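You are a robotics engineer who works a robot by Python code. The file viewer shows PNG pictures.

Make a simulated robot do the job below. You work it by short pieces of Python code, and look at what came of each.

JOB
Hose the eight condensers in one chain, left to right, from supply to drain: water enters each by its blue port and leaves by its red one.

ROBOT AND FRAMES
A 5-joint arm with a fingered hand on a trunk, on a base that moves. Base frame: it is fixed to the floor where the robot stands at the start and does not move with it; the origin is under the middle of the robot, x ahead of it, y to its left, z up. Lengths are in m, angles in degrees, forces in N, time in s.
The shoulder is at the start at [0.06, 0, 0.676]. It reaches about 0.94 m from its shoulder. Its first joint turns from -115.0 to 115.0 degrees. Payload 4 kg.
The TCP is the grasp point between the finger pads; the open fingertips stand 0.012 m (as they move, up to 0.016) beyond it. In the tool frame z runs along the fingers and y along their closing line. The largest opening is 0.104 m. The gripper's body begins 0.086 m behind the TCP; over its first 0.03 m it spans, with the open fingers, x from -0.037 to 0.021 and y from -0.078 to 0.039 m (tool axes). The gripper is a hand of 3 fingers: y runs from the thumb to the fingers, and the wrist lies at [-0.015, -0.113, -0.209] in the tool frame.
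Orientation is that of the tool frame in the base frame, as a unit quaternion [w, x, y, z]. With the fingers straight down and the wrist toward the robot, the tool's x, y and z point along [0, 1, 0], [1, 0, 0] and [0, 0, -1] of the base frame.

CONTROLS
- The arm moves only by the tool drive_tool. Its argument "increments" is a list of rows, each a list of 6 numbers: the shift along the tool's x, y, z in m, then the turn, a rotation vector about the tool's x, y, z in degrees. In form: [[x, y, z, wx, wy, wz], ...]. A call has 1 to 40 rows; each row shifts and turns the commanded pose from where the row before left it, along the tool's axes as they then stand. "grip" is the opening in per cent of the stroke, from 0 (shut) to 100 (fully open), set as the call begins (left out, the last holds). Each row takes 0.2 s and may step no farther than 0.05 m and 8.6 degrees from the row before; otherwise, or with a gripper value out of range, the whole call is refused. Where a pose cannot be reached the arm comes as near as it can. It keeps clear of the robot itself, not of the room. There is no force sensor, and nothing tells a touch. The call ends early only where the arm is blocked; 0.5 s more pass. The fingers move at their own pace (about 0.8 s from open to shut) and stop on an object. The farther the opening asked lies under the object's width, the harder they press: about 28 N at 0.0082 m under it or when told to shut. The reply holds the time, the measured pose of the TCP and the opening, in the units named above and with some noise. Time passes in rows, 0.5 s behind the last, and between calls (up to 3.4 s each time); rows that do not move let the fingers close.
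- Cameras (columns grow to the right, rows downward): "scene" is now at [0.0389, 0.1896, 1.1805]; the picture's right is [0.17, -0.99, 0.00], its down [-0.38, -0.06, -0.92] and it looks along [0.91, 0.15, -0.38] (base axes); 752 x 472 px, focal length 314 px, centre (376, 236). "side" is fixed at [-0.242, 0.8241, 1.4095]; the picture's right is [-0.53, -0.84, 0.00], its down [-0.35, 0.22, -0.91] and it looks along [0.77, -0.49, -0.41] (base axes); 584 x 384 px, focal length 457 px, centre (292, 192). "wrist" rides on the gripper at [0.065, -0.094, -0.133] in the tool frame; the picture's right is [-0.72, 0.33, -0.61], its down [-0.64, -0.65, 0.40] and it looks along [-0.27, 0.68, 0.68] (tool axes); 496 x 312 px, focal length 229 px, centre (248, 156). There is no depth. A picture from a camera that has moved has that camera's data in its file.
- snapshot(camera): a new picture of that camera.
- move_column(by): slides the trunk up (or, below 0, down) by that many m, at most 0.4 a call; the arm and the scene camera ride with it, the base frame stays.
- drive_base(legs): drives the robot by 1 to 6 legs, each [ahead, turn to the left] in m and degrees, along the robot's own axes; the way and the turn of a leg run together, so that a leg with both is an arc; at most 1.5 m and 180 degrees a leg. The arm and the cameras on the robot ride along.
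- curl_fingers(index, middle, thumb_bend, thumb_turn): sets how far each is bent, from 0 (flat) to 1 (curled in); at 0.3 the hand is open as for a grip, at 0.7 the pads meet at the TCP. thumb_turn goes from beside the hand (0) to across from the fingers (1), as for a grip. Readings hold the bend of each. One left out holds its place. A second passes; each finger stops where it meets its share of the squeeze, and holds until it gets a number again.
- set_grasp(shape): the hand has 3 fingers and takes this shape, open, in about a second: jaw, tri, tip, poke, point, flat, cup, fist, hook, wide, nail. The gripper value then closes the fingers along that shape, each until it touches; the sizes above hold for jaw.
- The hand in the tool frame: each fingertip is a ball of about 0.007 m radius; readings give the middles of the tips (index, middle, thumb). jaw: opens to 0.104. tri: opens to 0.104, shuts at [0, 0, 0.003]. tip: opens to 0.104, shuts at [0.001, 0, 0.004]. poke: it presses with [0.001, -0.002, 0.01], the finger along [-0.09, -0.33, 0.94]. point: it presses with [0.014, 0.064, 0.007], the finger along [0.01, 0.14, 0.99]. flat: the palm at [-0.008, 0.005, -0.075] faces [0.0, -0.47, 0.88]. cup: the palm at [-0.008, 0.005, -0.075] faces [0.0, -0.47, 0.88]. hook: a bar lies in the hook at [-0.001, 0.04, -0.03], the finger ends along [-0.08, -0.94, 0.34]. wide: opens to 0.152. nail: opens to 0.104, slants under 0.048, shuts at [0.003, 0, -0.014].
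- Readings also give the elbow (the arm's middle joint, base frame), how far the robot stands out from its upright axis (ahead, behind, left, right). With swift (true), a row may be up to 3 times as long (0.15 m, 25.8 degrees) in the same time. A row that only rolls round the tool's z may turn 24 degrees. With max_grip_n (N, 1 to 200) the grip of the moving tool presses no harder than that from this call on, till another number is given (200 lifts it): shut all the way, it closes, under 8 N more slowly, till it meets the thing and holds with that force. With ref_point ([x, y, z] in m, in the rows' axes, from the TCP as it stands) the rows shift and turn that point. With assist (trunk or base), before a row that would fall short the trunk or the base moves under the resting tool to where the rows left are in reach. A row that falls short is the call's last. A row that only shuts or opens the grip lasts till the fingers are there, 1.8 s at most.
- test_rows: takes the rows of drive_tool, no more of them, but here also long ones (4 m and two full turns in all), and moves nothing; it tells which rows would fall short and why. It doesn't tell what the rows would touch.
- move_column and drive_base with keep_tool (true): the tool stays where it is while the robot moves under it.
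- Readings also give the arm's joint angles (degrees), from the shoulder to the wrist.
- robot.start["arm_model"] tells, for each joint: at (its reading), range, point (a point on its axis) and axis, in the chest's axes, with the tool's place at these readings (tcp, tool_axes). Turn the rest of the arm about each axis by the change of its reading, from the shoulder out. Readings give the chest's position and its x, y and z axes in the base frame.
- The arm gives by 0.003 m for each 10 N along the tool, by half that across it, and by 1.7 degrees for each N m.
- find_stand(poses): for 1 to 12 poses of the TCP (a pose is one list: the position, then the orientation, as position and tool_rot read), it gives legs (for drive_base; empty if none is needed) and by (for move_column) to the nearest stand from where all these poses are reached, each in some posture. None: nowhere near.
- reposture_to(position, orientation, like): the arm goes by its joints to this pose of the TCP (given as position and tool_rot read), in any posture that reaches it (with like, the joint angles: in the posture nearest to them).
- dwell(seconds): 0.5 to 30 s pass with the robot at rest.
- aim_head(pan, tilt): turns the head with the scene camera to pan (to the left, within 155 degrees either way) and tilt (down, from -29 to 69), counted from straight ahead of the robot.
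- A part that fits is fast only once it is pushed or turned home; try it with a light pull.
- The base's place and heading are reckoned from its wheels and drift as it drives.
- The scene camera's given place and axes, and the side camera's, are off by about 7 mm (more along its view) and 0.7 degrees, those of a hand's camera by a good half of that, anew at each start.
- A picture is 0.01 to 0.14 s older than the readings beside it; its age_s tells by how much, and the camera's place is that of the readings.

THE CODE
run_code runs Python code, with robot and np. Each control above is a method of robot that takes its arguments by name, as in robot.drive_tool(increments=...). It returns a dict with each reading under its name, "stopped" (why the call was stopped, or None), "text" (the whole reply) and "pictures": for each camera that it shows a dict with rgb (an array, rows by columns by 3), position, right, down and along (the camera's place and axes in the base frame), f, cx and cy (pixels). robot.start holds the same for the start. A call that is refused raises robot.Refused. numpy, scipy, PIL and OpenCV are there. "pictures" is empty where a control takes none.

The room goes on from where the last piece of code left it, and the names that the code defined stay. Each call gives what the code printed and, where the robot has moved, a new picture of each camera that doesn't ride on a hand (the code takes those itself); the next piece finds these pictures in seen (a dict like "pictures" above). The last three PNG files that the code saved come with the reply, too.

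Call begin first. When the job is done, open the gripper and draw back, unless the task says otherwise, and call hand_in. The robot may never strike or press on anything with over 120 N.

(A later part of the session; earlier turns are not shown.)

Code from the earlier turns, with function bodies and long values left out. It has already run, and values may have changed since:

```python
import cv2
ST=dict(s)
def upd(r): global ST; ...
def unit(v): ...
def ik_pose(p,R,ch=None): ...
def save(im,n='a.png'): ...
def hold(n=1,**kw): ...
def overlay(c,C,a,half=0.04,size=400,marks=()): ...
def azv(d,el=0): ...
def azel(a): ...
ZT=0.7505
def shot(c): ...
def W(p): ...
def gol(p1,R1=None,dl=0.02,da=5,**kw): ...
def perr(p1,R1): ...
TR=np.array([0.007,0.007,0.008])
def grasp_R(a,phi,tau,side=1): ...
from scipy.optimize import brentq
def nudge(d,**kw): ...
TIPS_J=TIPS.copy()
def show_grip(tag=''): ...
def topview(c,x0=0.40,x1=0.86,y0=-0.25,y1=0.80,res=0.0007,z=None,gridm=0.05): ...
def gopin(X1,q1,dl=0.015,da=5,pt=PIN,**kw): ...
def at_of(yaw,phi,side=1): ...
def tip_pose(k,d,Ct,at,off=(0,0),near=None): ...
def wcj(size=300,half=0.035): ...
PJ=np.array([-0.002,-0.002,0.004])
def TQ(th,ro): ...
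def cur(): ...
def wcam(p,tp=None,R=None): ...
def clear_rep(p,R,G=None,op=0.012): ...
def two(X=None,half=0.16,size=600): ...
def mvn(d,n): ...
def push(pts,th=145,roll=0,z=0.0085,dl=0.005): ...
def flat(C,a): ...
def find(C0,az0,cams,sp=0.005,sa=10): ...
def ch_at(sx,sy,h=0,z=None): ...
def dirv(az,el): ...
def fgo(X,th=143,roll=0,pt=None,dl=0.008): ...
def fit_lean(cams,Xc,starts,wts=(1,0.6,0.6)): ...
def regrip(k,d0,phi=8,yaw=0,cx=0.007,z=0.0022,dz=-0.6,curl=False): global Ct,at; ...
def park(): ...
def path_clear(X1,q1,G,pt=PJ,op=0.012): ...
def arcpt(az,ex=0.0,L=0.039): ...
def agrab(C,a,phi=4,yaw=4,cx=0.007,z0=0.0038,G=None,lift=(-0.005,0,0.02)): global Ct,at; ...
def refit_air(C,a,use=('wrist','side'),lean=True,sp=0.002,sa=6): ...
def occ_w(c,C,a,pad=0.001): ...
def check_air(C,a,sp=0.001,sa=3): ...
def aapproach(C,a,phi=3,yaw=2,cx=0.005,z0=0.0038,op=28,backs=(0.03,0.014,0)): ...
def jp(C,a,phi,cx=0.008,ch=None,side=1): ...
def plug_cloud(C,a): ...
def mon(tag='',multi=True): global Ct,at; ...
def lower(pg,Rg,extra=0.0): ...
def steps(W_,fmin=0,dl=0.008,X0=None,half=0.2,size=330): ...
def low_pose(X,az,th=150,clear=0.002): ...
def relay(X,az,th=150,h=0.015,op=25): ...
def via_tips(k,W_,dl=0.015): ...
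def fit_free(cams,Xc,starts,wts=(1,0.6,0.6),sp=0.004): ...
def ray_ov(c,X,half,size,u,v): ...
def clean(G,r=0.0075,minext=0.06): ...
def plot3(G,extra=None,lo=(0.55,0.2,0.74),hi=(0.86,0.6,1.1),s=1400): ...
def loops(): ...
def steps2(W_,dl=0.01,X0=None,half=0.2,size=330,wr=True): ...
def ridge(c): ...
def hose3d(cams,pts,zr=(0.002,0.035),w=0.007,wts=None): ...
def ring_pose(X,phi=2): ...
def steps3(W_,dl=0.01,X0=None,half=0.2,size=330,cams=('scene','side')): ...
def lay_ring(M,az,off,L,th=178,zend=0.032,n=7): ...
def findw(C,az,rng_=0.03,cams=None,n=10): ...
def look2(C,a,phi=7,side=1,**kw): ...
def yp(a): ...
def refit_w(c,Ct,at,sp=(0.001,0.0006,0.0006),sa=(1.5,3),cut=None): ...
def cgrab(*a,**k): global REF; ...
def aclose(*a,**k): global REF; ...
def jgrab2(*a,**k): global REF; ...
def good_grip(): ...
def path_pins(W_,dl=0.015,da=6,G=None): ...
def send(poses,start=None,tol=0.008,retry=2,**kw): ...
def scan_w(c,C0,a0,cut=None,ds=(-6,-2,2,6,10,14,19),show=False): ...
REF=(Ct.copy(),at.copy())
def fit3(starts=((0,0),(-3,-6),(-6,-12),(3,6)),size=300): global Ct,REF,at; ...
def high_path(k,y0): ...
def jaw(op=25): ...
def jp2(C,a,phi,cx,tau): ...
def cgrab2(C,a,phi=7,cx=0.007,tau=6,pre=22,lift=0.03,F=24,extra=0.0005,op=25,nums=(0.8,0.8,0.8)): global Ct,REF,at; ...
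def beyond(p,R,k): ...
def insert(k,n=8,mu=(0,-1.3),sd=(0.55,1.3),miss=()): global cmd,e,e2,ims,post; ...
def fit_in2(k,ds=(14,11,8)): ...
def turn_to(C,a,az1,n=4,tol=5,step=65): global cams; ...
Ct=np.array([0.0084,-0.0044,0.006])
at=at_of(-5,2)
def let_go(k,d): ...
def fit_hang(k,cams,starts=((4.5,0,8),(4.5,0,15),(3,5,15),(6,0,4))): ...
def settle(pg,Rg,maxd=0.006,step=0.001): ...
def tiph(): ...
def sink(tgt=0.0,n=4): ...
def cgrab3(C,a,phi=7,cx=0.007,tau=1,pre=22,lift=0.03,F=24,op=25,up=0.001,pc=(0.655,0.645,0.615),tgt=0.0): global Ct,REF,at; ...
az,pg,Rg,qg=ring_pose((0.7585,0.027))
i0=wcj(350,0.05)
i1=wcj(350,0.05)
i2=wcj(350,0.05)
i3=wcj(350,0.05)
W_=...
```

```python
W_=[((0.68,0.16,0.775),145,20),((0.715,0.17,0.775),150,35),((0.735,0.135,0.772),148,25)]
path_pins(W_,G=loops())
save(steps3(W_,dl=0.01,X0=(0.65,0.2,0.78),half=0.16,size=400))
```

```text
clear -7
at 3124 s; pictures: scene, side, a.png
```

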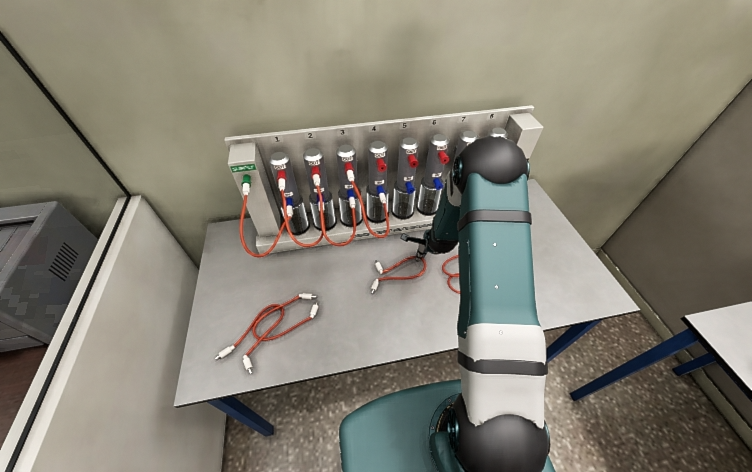

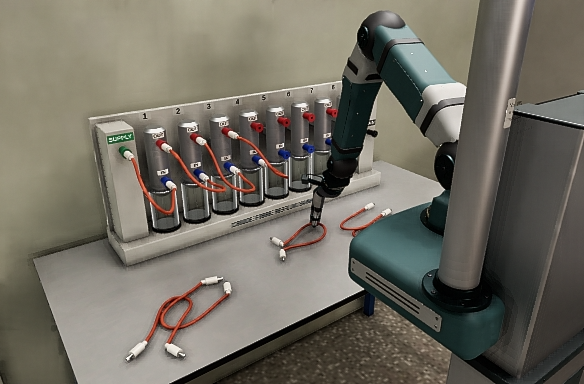

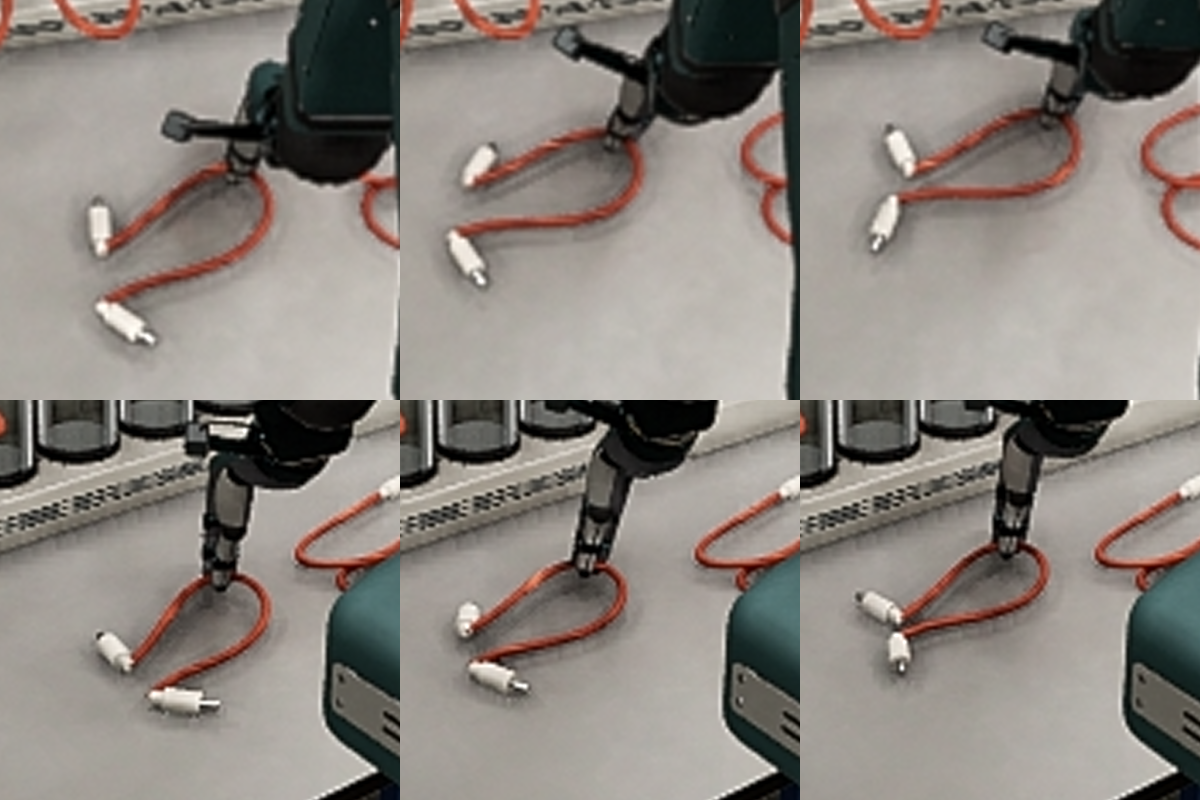

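```python
gopin([0.748,0.10,0.768],TQ(145,15),pt=PJ,dl=0.008,da=5)
hold(2,grip=35); hold(1); p,R=cur(); gol(p+[0,0,0.05],R,dl=0.012)
gopin([0.68,0.14,0.85],TQ(142,5),pt=PJ,dl=0.02,da=6); hold(1)
cams=[W(shot('wrist')),W(shot('side')),W(shot('scene'))]
save(np.hstack([topview(c,0.56,0.86,0.02,0.36,0.0006) for c in cams]))
```

```text
at 3131 s; pictures: scene, side, a.png
```

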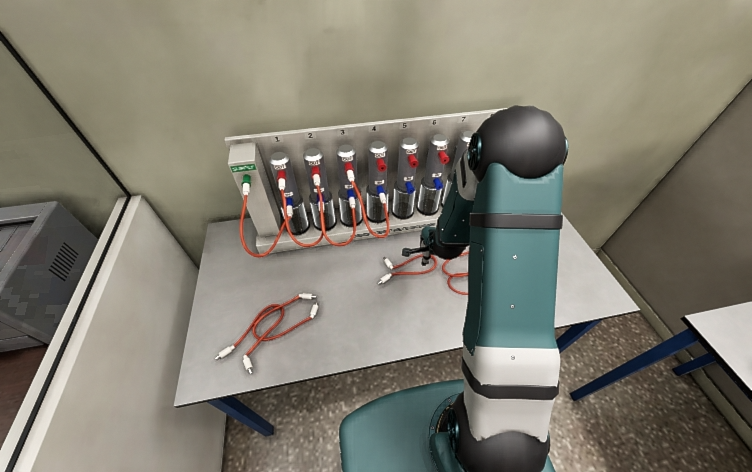

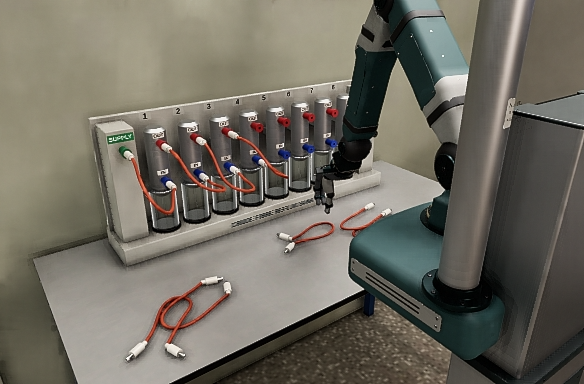

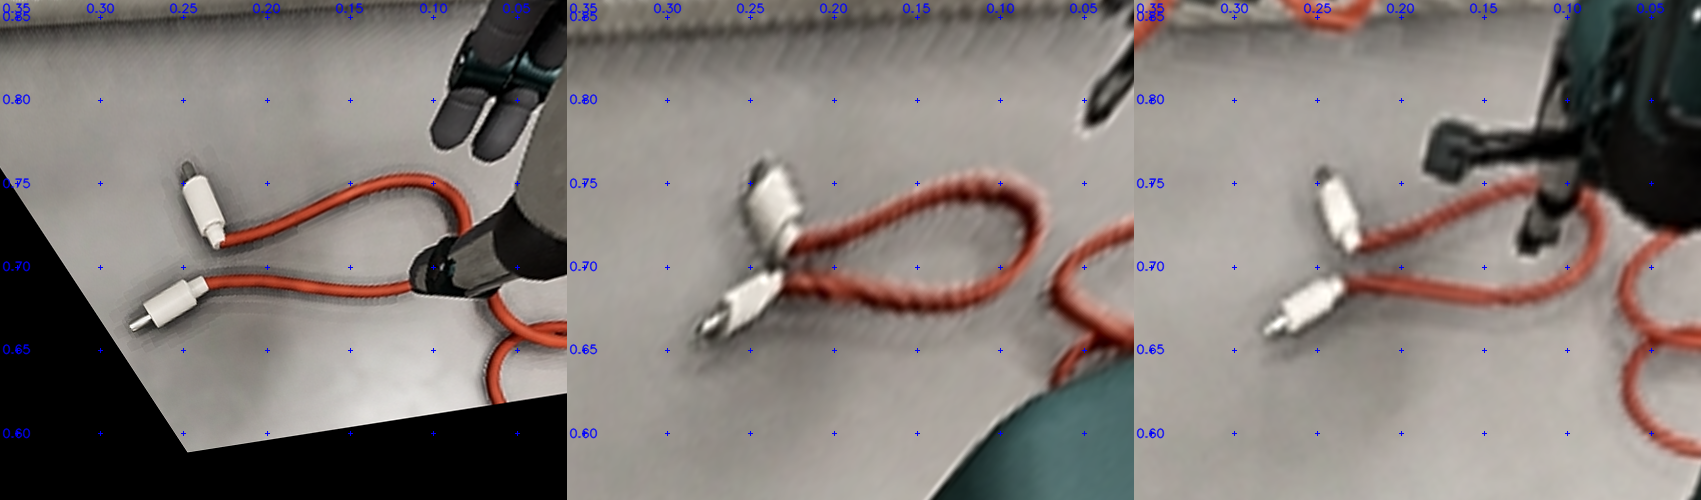

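```python
C,a=find((0.738,0.239),22,cams); C,a=flat(C,a)
push([(0.708,0.260),(0.68,0.243),(0.645,0.232)],th=138,z=0.0078)
cams=[W(shot('wrist')),W(shot('side')),W(shot('scene'))]
C,a,s=findw(C,azel(a)[0],0.012,cams=cams)
save(np.hstack([topview(c,0.56,0.86,0.02,0.36,0.0006) for c in cams]))
```

```text
plug [0.7351 0.2376 0.7596] [23.1  0.4] [70.5, 40.3, 48.0]
found [0.7321 0.2418 0.7585] az 24.7 [66.0, 34.9, 39.9]
at 3146 s; pictures: scene, side, a.png
```

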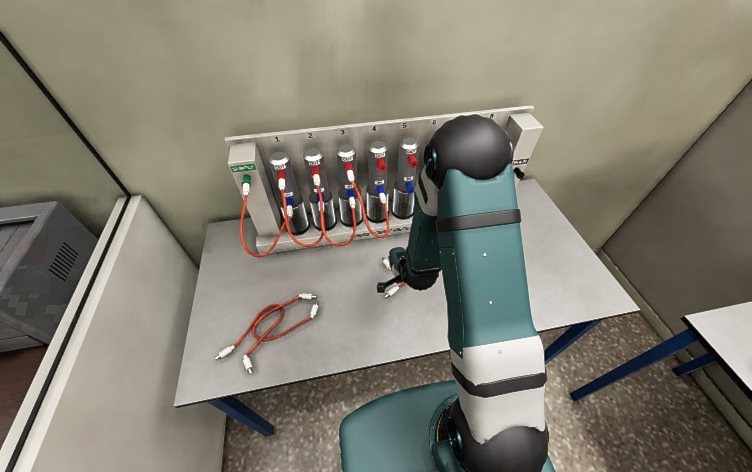

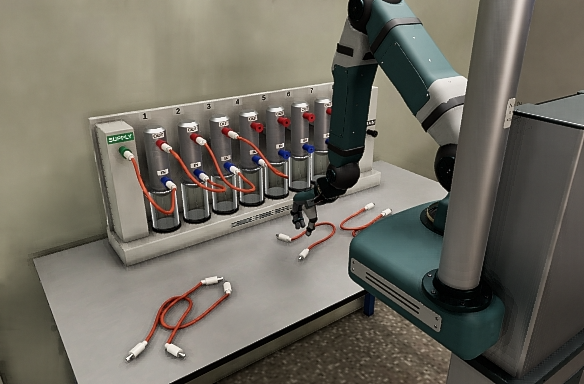

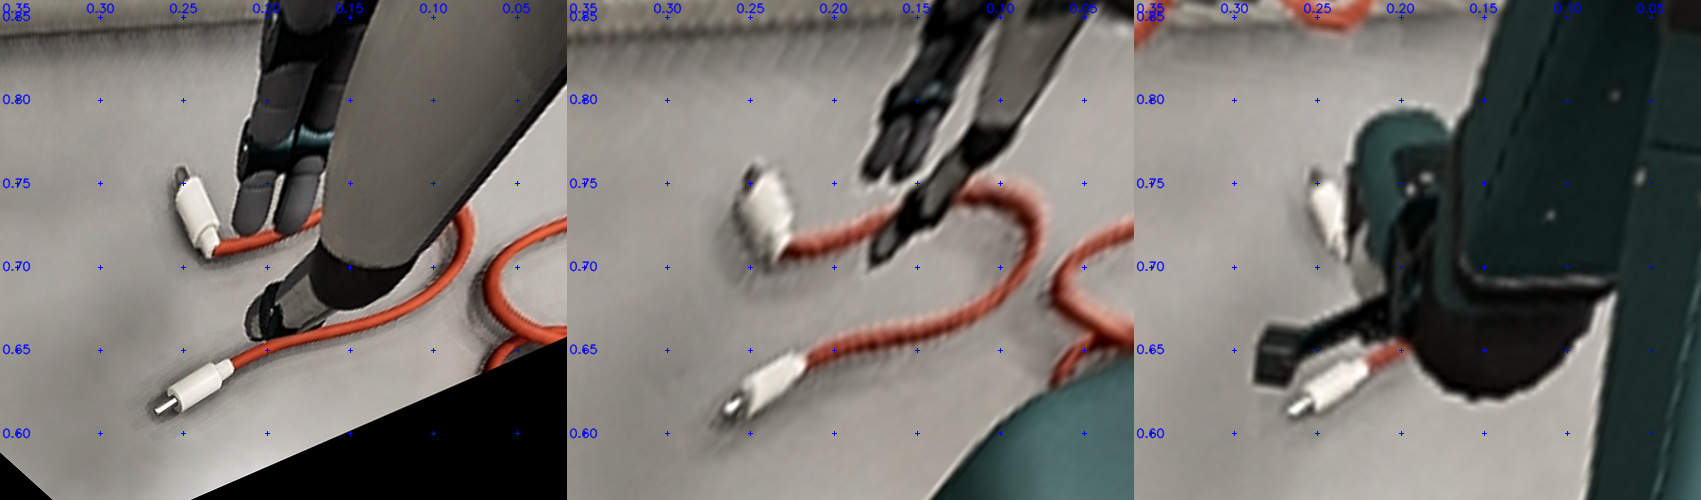

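```python
k='B5'
C,a=turn_to(C,a,80,n=3,tol=9)
C,a,im2,s,cw=look2(C,a,7)
ims=[cv2.resize(im2,(300,300))]
d=jp2(C,a,8,0.007,2)[0]
if -30<d<12:
    pg,Rg,i_=cgrab3(C,a,8,0.007,2,op=27 if d>-12 else 35); ims+=i_
    if ST['finger_gap']>0.003: ims.append(fit3(starts=((0,0),(-4,-8),(4,8))))
save(np.hstack(ims))
```

```text
found [0.7114 0.2527 0.7585] az 72.0 [65.3, 47.0, 57.3]
look [0.7131 0.2511 0.7585] az 71.7 [66.4] yaw off 11.5
yaw off 10.3 [  0.  54. 117. -31.  13.] table -1 rack 91
down [-0.1  0.2  0.3] tips [11.3  8.3  9.1]
pre gap 0.0188 [[5.6, 14.3, 4.4], [-10.4, 15.0, 4.4], [0.9, -19.6, 2.7]] [0.65, 0.64, 0.61, 1.0]
[4.2 2.  3. ]
sunk [ 1.6 -0.6  0.3] 1
curl gap 0.0087 [[8.1, 5.8, 1.1], [-10.1, 5.6, -1.5], [2.2, -16.0, 3.5]] [0.71, 0.72, 0.65, 1.0]
up gap 0.0086 [[8.1, 5.8, 1.1], [-9.8, 5.6, -1.6], [0.7, -16.4, 2.6]] [0.71, 0.72, 0.65, 1.0]
grab C [ 9.  -6.4  4.4] yaw,phi [-2.1  8.7] tip [36.7 -7.5  8.7] 39.6 gap 0.0086 [0.71, 0.72, 0.65, 1.0]
in hand [ 8.9 -6.3  5. ] yaw -5.0 phi 6.8 beta 2.4 [37.1, 32.4, 17.3] gap 0.0086 [59, 61, 53]
at 3170 s; pictures: scene, side
```

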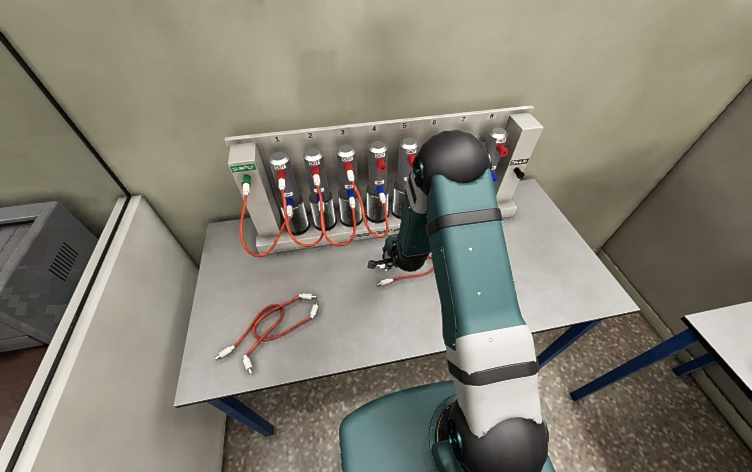

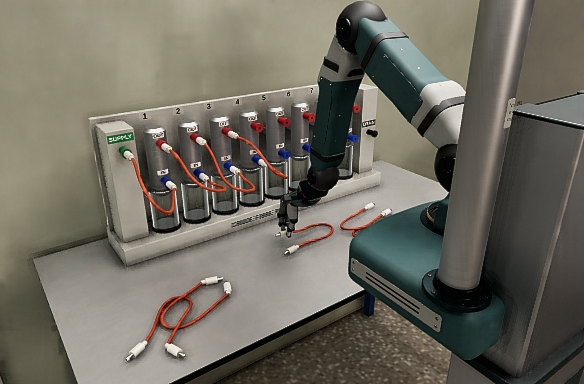

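```python
gol(pg+[0,0,0.001],Rg,dl=0.008); hold(2,grip=28); gol(pg+[0,0,0.035],Rg,dl=0.012)
for b in ((0.6,0.6,0.52),(0.64,0.64,0.55),(0.67,0.68,0.57),(0.69,0.70,0.59),(0.70,0.72,0.60),(0.72,0.74,0.56)):
    upd(robot.curl_fingers(index=b[0],middle=b[1],thumb_bend=b[2])); show_grip(str(b))
jaw(28)
C,a,im2,s,cw=look2(C,a,7); save(im2)
```

```text
(0.6, 0.6, 0.52) gap 0.037 [[6.0, 20.2, 4.2], [-10.8, 20.5, 4.6], [-0.8, -30.8, 2.7]] [0.6, 0.6, 0.56, 1.0]
(0.64, 0.64, 0.55) gap 0.028 [[5.2, 15.7, 4.4], [-10.7, 14.9, 3.5], [0.8, -27.4, 3.2]] [0.64, 0.64, 0.57, 1.0]
(0.67, 0.68, 0.57) gap 0.0221 [[6.4, 10.5, 4.0], [-11.2, 10.0, 3.8], [0.2, -25.8, 2.0]] [0.67, 0.68, 0.57, 1.0]
(0.69, 0.7, 0.59) gap 0.016 [[6.6, 7.6, 3.7], [-10.6, 6.9, 4.2], [-0.1, -22.3, 3.4]] [0.69, 0.7, 0.59, 1.0]
(0.7, 0.72, 0.6) gap 0.0144 [[5.9, 7.4, 4.5], [-10.4, 3.1, 0.8], [-0.9, -20.3, 3.9]] [0.69, 0.72, 0.62, 1.0]
(0.72, 0.74, 0.56) gap 0.0141 [[5.9, 1.7, 0.6], [-9.9, 0.5, -3.0], [-0.2, -25.8, 2.8]] [0.72, 0.74, 0.58, 1.0]
look [0.7074 0.2546 0.7585] az 85.3 [68.7] yaw off -1.8
at 3183 s; pictures: scene, side, a.png
```

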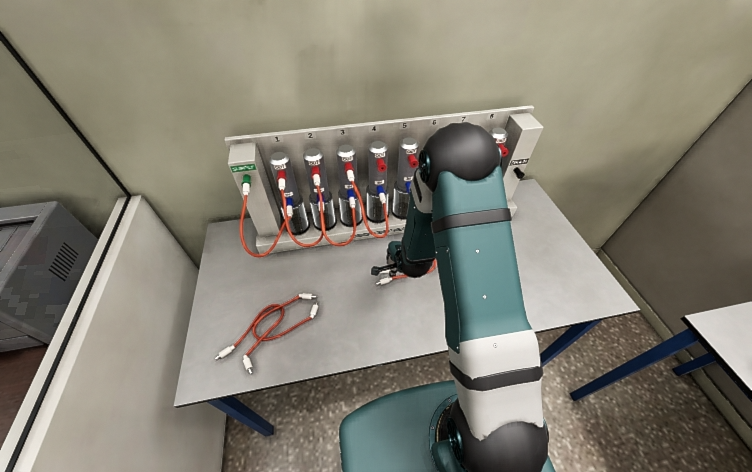

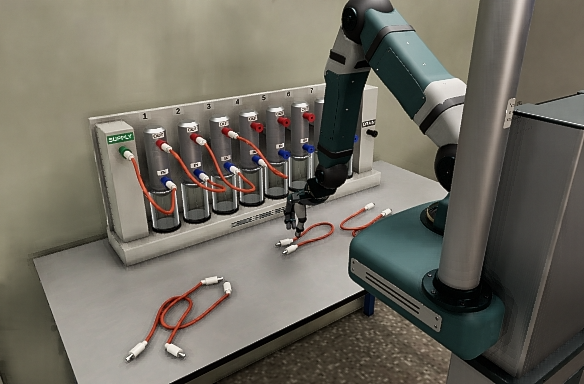

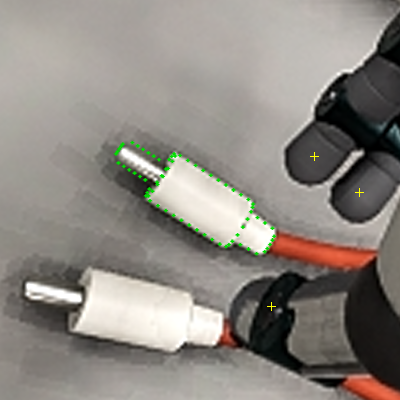

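```python
def jp3(C,a,phi,cx,tau,y0):
    az0=azel(a)[0]
    def mk(d):
        R=grasp_R(azv(az0+d),phi,tau,1); T=TIPS_J@R.T
        p=C-a*cx-R@[0,y0,0.004]; p[2]=ZT-np.min(T[:,2]-TR); return p,R
    d=brentq(lambda d: ik_pose(*mk(d))[1],-60,60); p,R=mk(d); return d,p,R,ik_pose(p,R)[0]
def curl(b): upd(robot.curl_fingers(index=float(b[0]),middle=float(b[1]),thumb_bend=float(b[2])))
def cgrab4(C,a,phi=7,cx=0.007,tau=0,y0=-0.008,pc=(0.68,0.71,0.555),tgt=0.0,F=24,lift=0.02,wide=0.035,v=True):
    global Ct,at,REF
    REF=None
    d,pg,Rg,qg=jp3(C,a,phi,cx,tau,y0)
    hold(1,max_grip_n=F); b0=np.minimum(np.array(pc)-wide,0.68); b0[1]=min(b0[0],b0[1]) ; curl(b0)
    gol(pg+[0,0,0.022],Rg); gol(pg+[0,0,0.008],Rg,dl=0.008)
    for z in (0.0025,0.0012):
        e=perr(pg,Rg)[0]/1000; nudge([-e[0]*0.9,-e[1]*0.9,-e[2]+z])
    curl(pc); T0=np.array(ST['fingertips'])*1000; sink(tgt); ims=[wcj()]
    curl((0.8,0.8,0.8))
    if lift and ST['finger_gap']>0.003: gol(pg+[0,0,lift],Rg,dl=0.008); hold(1)
    show_grip('yaw off %.0f up'%d)
    T=np.array(ST['fingertips']); Ct=np.array([cx+0.001,(T[0,1]+T[2,1])/2,0.0035]); at=at_of(-3,phi,1)
    return pg,Rg,ims
def offset():
    T=np.array(ST['fingertips']); i,t=T[0],T[2]; xm=(i[0]+t[0])/2; P_=Ct+at*(xm-Ct[0])/at[0]
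    u=unit(np.r_[0,(i-t)[1:]]); n=np.array([0,-u[2],u[1]]); return (P_-t)@n*1000
def setdown(pg,Rg,dx=(0,0)):
    gol(pg+[dx[0],dx[1],0.012],Rg,dl=0.008); gol(pg+[dx[0],dx[1],0.0005],Rg,dl=0.008); hold(2,grip=27); gol(pg+[dx[0],dx[1],0.035],Rg,dl=0.012)
rows=[]
V=[dict(tau=0,y0=0.001,pc=(0.63,0.65,0.64)),dict(tau=-1,y0=-0.008,pc=(0.68,0.71,0.555)),dict(tau=3,y0=-0.008,pc=(0.68,0.71,0.555))]
for j,v in enumerate(V):
    print('---',v)
    pg,Rg,ims=cgrab4(C,a,7,0.0065,**v)
    if ST['finger_gap']>0.003:
        ims.append(fit3(starts=((0,0),(-4,-6)))); print('offset %.1f'%offset()); upd(robot.dwell(seconds=3)); show_grip('later')
        dx=(0.02,-0.01) if j==0 else (0,0); setdown(pg,Rg,dx); C=C+[dx[0],dx[1],0]
    else: ims.append(np.zeros((300,900,3),np.uint8)); jaw(27)
    rows.append(np.hstack(ims))
    C,a,im2,s,cw=look2(C,a,7)
save(np.vstack(rows),'b.png')
```

```text
--- {'tau': 0, 'y0': 0.001, 'pc': (0.63, 0.65, 0.64)}
sunk [ 2.1 -0.1  1.8] 1
yaw off -2 up gap 0.0094 [[8.3, 10.7, 3.6], [-11.4, 7.9, 1.8], [2.6, -11.7, 3.4]] [0.69, 0.7, 0.66, 1.0]
in hand [ 7.9 -2.   5. ] yaw 0.0 phi 2.3 beta 1.8 [36.9, 29.4, 27.7] gap 0.0094 [58, 60]
offset 1.4
later gap 0.0094 [[8.3, 10.7, 3.6], [-11.4, 7.9, 1.8], [2.6, -11.7, 3.4]] [0.69, 0.7, 0.66, 1.0]
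look [0.7233 0.2475 0.7585] az 82.1 [66.8] yaw off 0.6
--- {'tau': -1, 'y0': -0.008, 'pc': (0.68, 0.71, 0.555)}
sunk [1.5 0.3 1.6] 2
yaw off 0 up gap 0.0084 [[6.1, 1.5, -0.1], [-9.9, 0.8, -1.0], [2.0, -20.8, 2.8]] [0.72, 0.73, 0.61, 1.0]
in hand [ 9.7 -9.8  5.2] yaw 1.9 phi 4.8 beta 5.0 [39.0, 34.2, 41.6] gap 0.0084 [69, 67]
offset 3.3
later gap 0.0084 [[6.1, 1.5, -0.1], [-9.9, 0.8, -1.0], [2.0, -20.8, 2.8]] [0.72, 0.73, 0.61, 1.0]
row 2 fell short, resuming
look [0.7227 0.2498 0.7585] az 80.8 [71.1] yaw off 2.2
--- {'tau': 3, 'y0': -0.008, 'pc': (0.68, 0.71, 0.555)}
sunk [1.7 1.9 0.1] 1
yaw off 2 up gap 0.0092 [[6.2, -4.3, -4.3], [-9.3, -10.5, -10.8], [-1.8, -25.9, 5.7]] [0.75, 0.79, 0.7, 1.0]
in hand [  8.2 -16.1   5.9] yaw -11.2 phi 5.2 beta -2.6 [40.3, 33.4, 29.5] gap 0.0092 [62, 59]
offset 4.3
later gap 0.0092 [[6.2, -4.3, -4.3], [-9.3, -10.5, -10.8], [-1.8, -25.9, 5.7]] [0.75, 0.79, 0.7, 1.0]
look [0.7189 0.2528 0.7585] az 95.2 [69.9] yaw off -11.9
at 3235 s; pictures: scene, side, b.png
```

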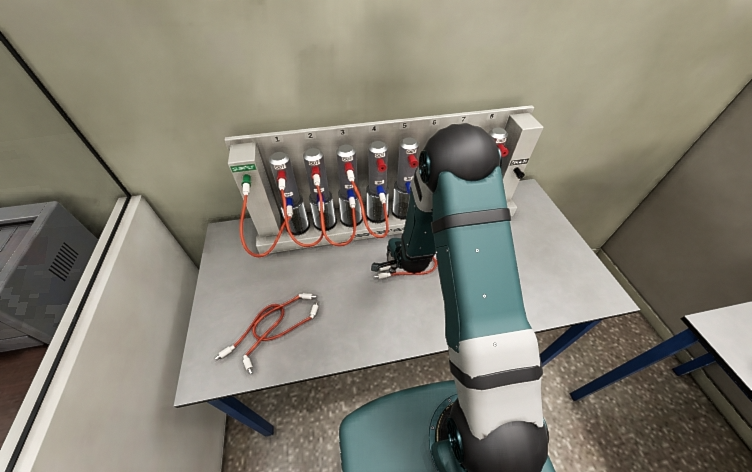

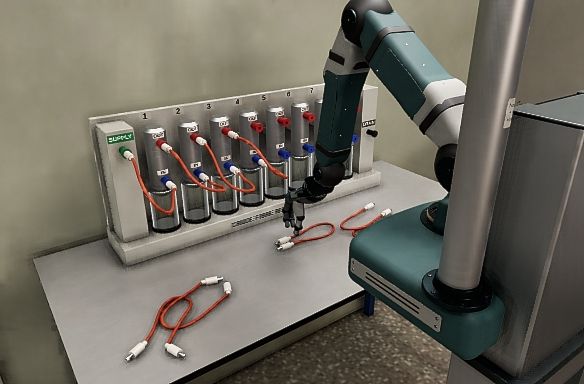

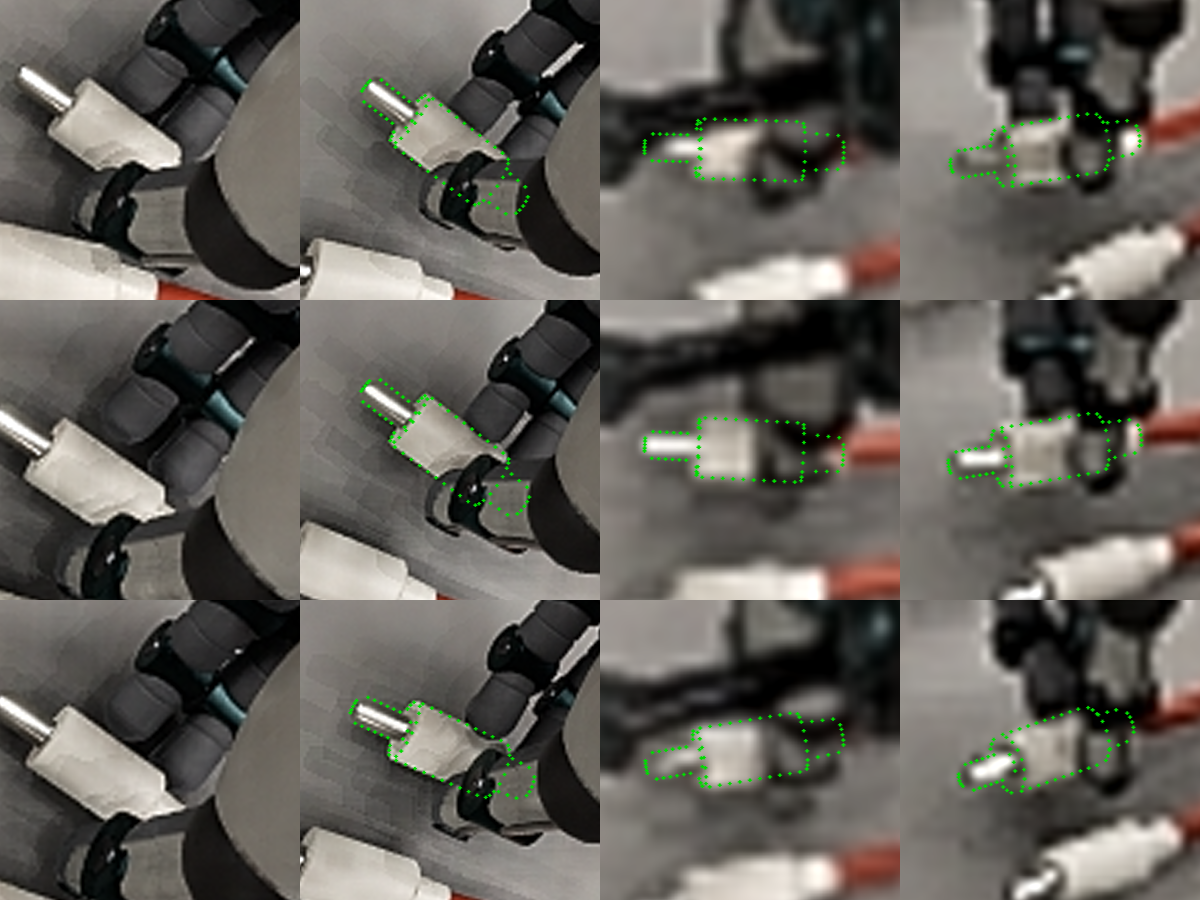

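```python
pg,Rg,ims=cgrab4(C,a,6,0.006,tau=3,y0=0.0,pc=(0.635,0.635,0.635),tgt=-0.2)
ims.append(fit3(starts=((0,0),(-4,-6)))); print('offset %.1f'%offset()); upd(robot.dwell(seconds=3)); show_grip('later')
o=tip_pose(k,-0.015,Ct,at,near=np.array([-10,30,70,70,95])); print(o[2].round(0)); beyond(o[0],o[1],k)
save(np.hstack(ims),'a.png')
```

```text
sunk [ 2.   0.1 -0.5] 1
yaw off -10 up gap 0.0082 [[4.1, 3.4, -0.8], [-11.5, 1.2, -3.7], [2.5, -19.5, 5.2]] [0.73, 0.73, 0.7, 1.0]
in hand [ 6.5 -9.4  4. ] yaw 1.8 phi 9.6 beta 8.7 [35.6, 15.9, 30.7] gap 0.0082 [52, 52]
offset 0.9
later gap 0.0082 [[4.1, 3.4, -0.8], [-11.5, 1.2, -3.7], [2.5, -19.5, 5.2]] [0.73, 0.73, 0.7, 1.0]
[11. 48. 75. 48. 82.]
66 [ 23. -11. 179.] r 18
67 [ 21. -14. 189.] r 18
68 [ 13. -12. 176.] r 6
69 [  3. -17. 172.] r 6
70 [ -7. -22. 168.] r 6
at 3246 s; pictures: scene, side, a.png
```

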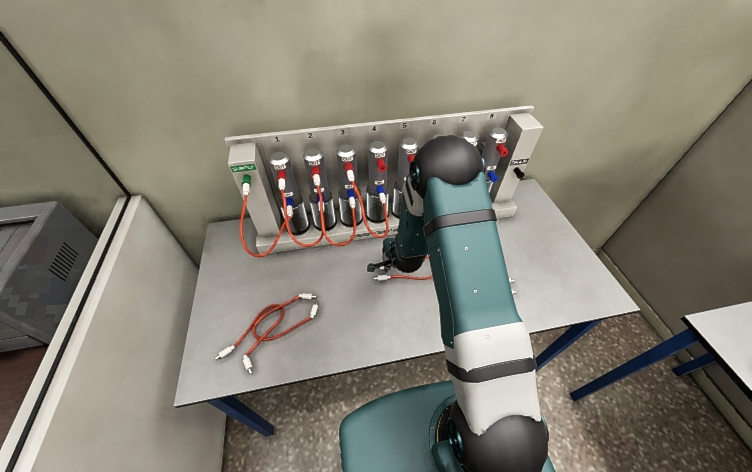

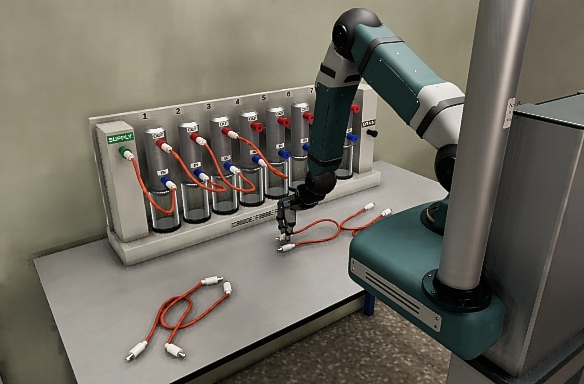

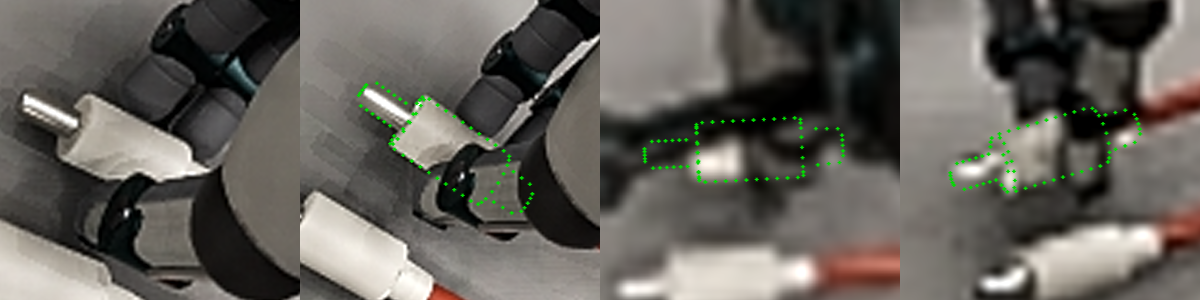

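```python
W_=[((0.71,0.20,0.80),135,20),((0.715,0.165,0.85),130,42),((0.735,0.15,0.92),122,60),((0.755,0.15,0.98),116,68),((0.765,0.15,1.035),113,68)]
P=path_pins(W_,G=loops())
im=steps2(W_,dl=0.012,X0=(0.72,0.16,0.88),half=0.22,size=330,wr=False)
im1=fit3(size=330)
save(im,'a.png'); save(im1,'b.png')
```

```text
clear 17
[0.71 0.2  0.8 ] gap 0.0081 [[3.0, -1.0], [1.0, -3.0], [-20.0, 5.0]]
[0.715 0.165 0.85 ] gap 0.0081 [[3.0, -1.0], [1.0, -3.0], [-20.0, 5.0]]
[0.735 0.15  0.92 ] gap 0.0081 [[3.0, -1.0], [1.0, -3.0], [-19.0, 6.0]]
[0.755 0.15  0.98 ] gap 0.0081 [[3.0, -1.0], [1.0, -3.0], [-19.0, 6.0]]
[0.765 0.15  1.035] gap 0.008 [[3.0, -1.0], [1.0, -3.0], [-19.0, 6.0]]
in hand [ 7.5 -9.6  3.4] yaw 5.9 phi 11.1 beta 12.4 [50.9, 38.7, 38.5] gap 0.008 [79, 78, 75, 79]
at 3255 s; pictures: scene, side, a.png, b.png
```

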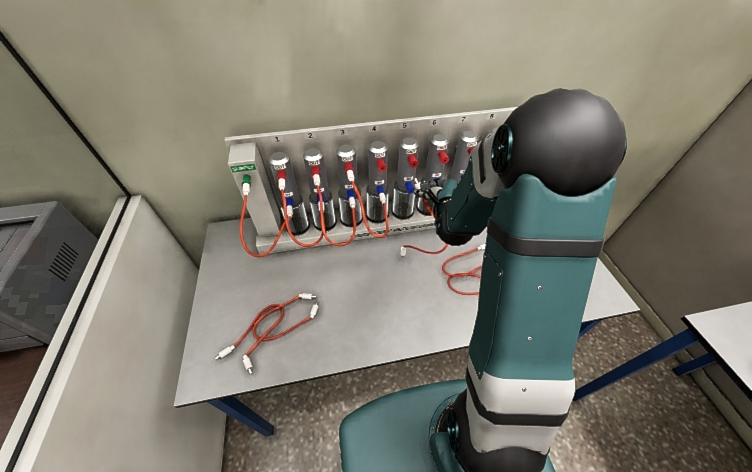

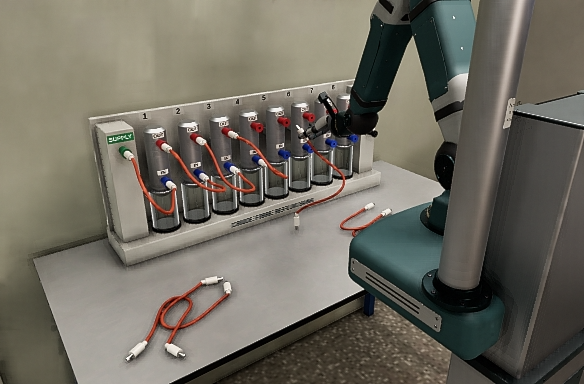

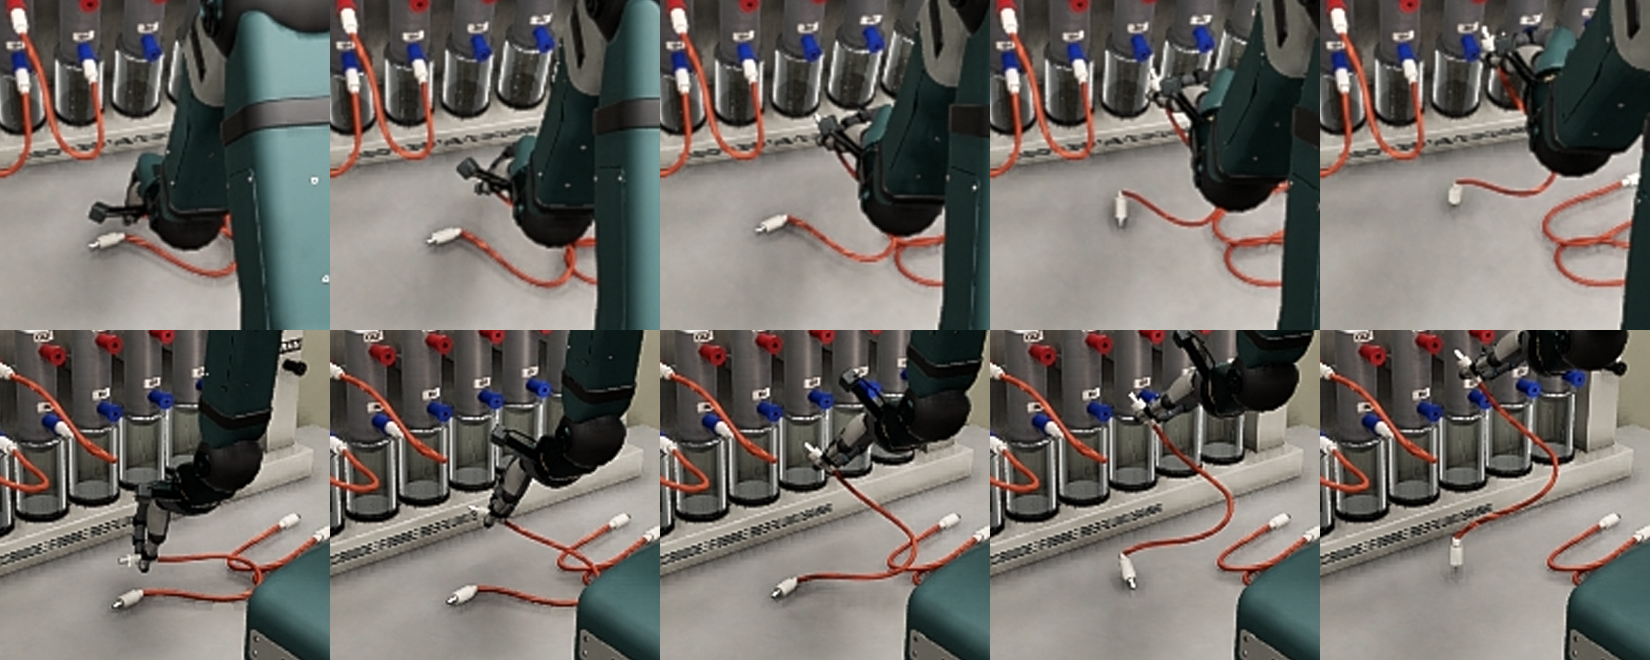

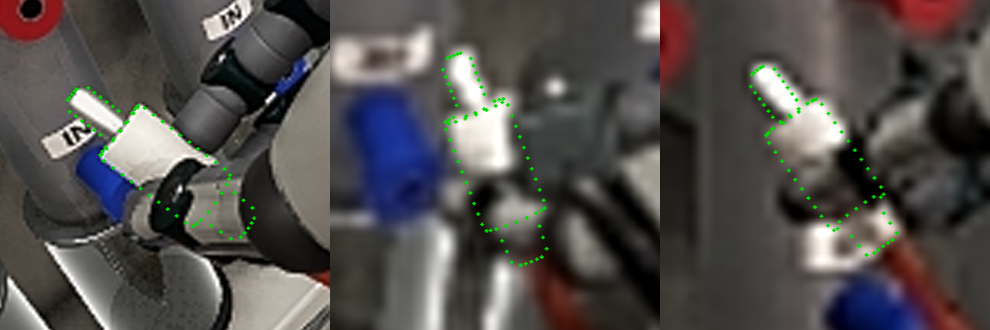

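```python
ii=[]
for w in [[(0.03,0.03,0.07)],[(0.018,0.03,0.045)],[(0.018,0.018,0.02)],[(0.015,0.006,0.006),(0.013,0,0)]]:
    via_tips(k,w); show_grip(); X1=np.array([0.74,0.16,0.86]); ii.append(np.vstack([overlay(W(shot(n)),X1,None,0.18,360) for n in ('scene','side')]))
c=wcam(shot('wrist'))
ii.append(np.vstack([overlay(c,Ct,at,0.04,360),overlay(c,Ct,None,0.04,360)]))
save(np.hstack(ii),'a.png')
```

```text
gap 0.008 [[4.1, 3.4, -0.8], [-11.9, 1.2, -3.3], [3.4, -19.2, 5.8]] [0.73, 0.74, 0.7, 1.0]
 gap 0.008 [[4.1, 3.4, -0.8], [-11.9, 1.2, -3.3], [3.4, -19.2, 5.8]] [0.73, 0.74, 0.7, 1.0]
 gap 0.008 [[4.1, 3.4, -0.8], [-11.9, 1.2, -3.3], [3.4, -19.2, 5.8]] [0.73, 0.74, 0.7, 1.0]
 gap 0.008 [[4.1, 3.4, -0.8], [-11.9, 1.2, -3.3], [3.4, -19.2, 5.8]] [0.73, 0.74, 0.7, 1.0]
at 3263 s; pictures: scene, side, a.png
```

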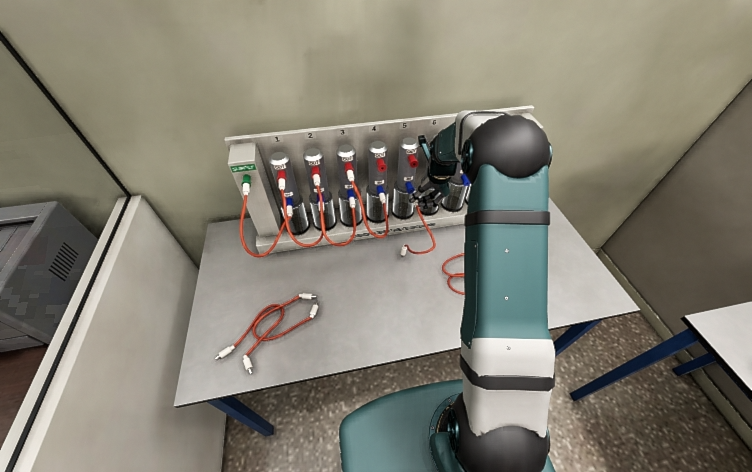

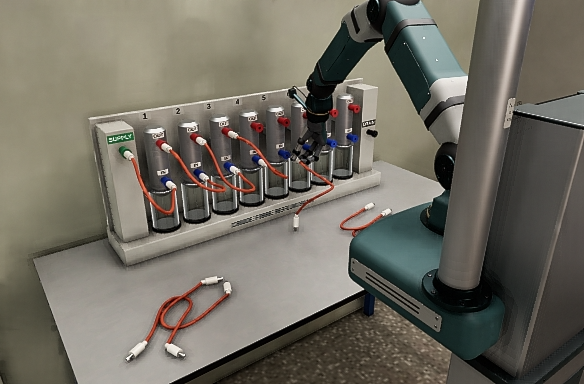

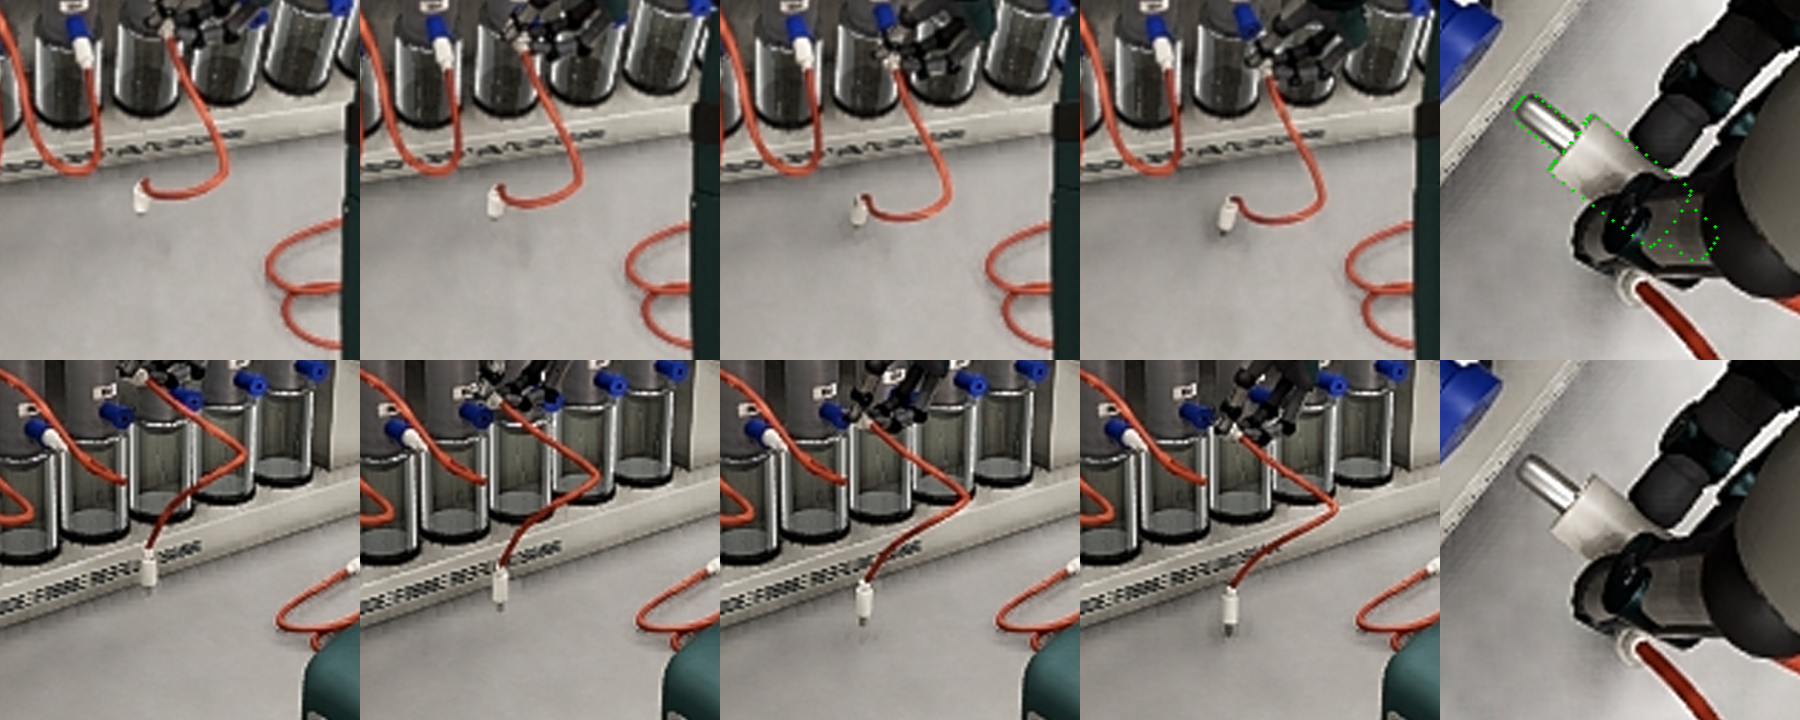

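```python
done,im=insert(k,n=4,mu=(-0.2,-1.2),sd=(0.6,1.3))
save(im)
```

```text
peck (np.float64(-0.2), np.float64(-1.2)) from [-2.5 -0.3 -1.4] rigid [-0.6  0.2 -2.3] seen [-0.8  0.4 -2.8] [-0.5 -0.6] 38.3 0.008
peck (np.float64(-0.2), np.float64(-0.6)) from [-2.4 -0.2 -0.3] rigid [-0.7 -0.2 -1.3] seen [-0.9 -0.2 -1.8] [-0.3 -1.3] 37.0 0.008
peck (np.float64(-0.2), np.float64(0.0)) from [-2.8 -0.3 -0. ] rigid [-0.7 -0.9 -0.8] seen [-0.7 -0.8 -0.8] [-0.6 -0.6] 39.0 0.008
peck (np.float64(-0.4), np.float64(-2.6)) from [-3.2 -0.2 -2.1] rigid [-0.6 -0.8 -3.5] seen [-0.8 -0.7 -3.7] [-0.3 -1.2] 39.4 0.008
entered False
at 3274 s; pictures: scene, side, a.png
```

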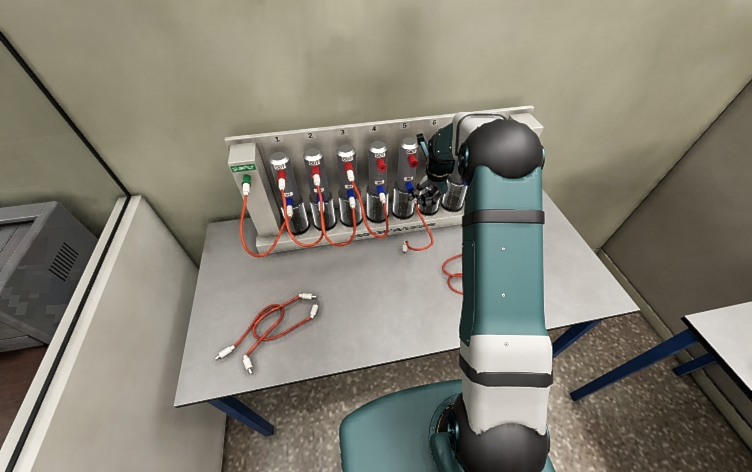

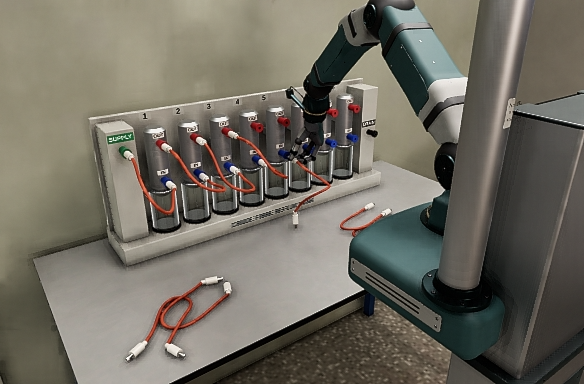

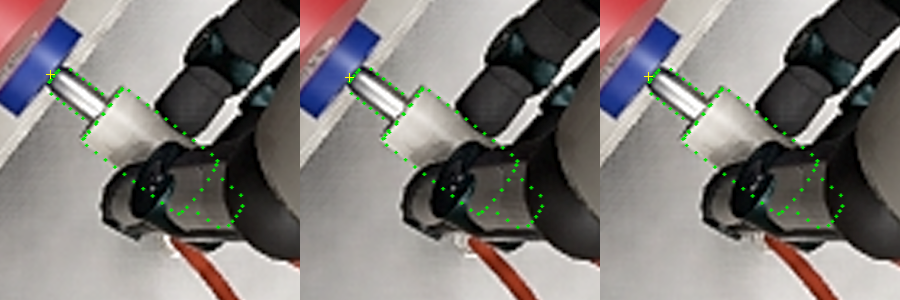

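```python
def side_fit(dx=(-0.02,0.0,0.012),th=152,ro=45):
    mvn([-15,0,0],3)
    p,R=cur(); X=p+R@PJ
    gopin(X+np.array(dx),TQ(th,ro),pt=PJ,dl=0.01,da=6); show_grip('side')
    return fit3(starts=((0,0),(-3,-6),(-6,-12),(0,-10),(3,6)),size=400)
im=side_fit(); save(im)
```

```text
side gap 0.0081 [[4.1, 3.4, -0.8], [-11.9, 1.2, -3.3], [3.2, -18.8, 4.7]] [0.73, 0.74, 0.7, 1.0]
in hand [  7.2 -10.1   3.8] yaw 4.7 phi 10.4 beta 11.1 [25.3, 45.7, 40.2] gap 0.0081 [56, 56, 54, 59, 56]
at 3277 s; pictures: scene, side, a.png
```

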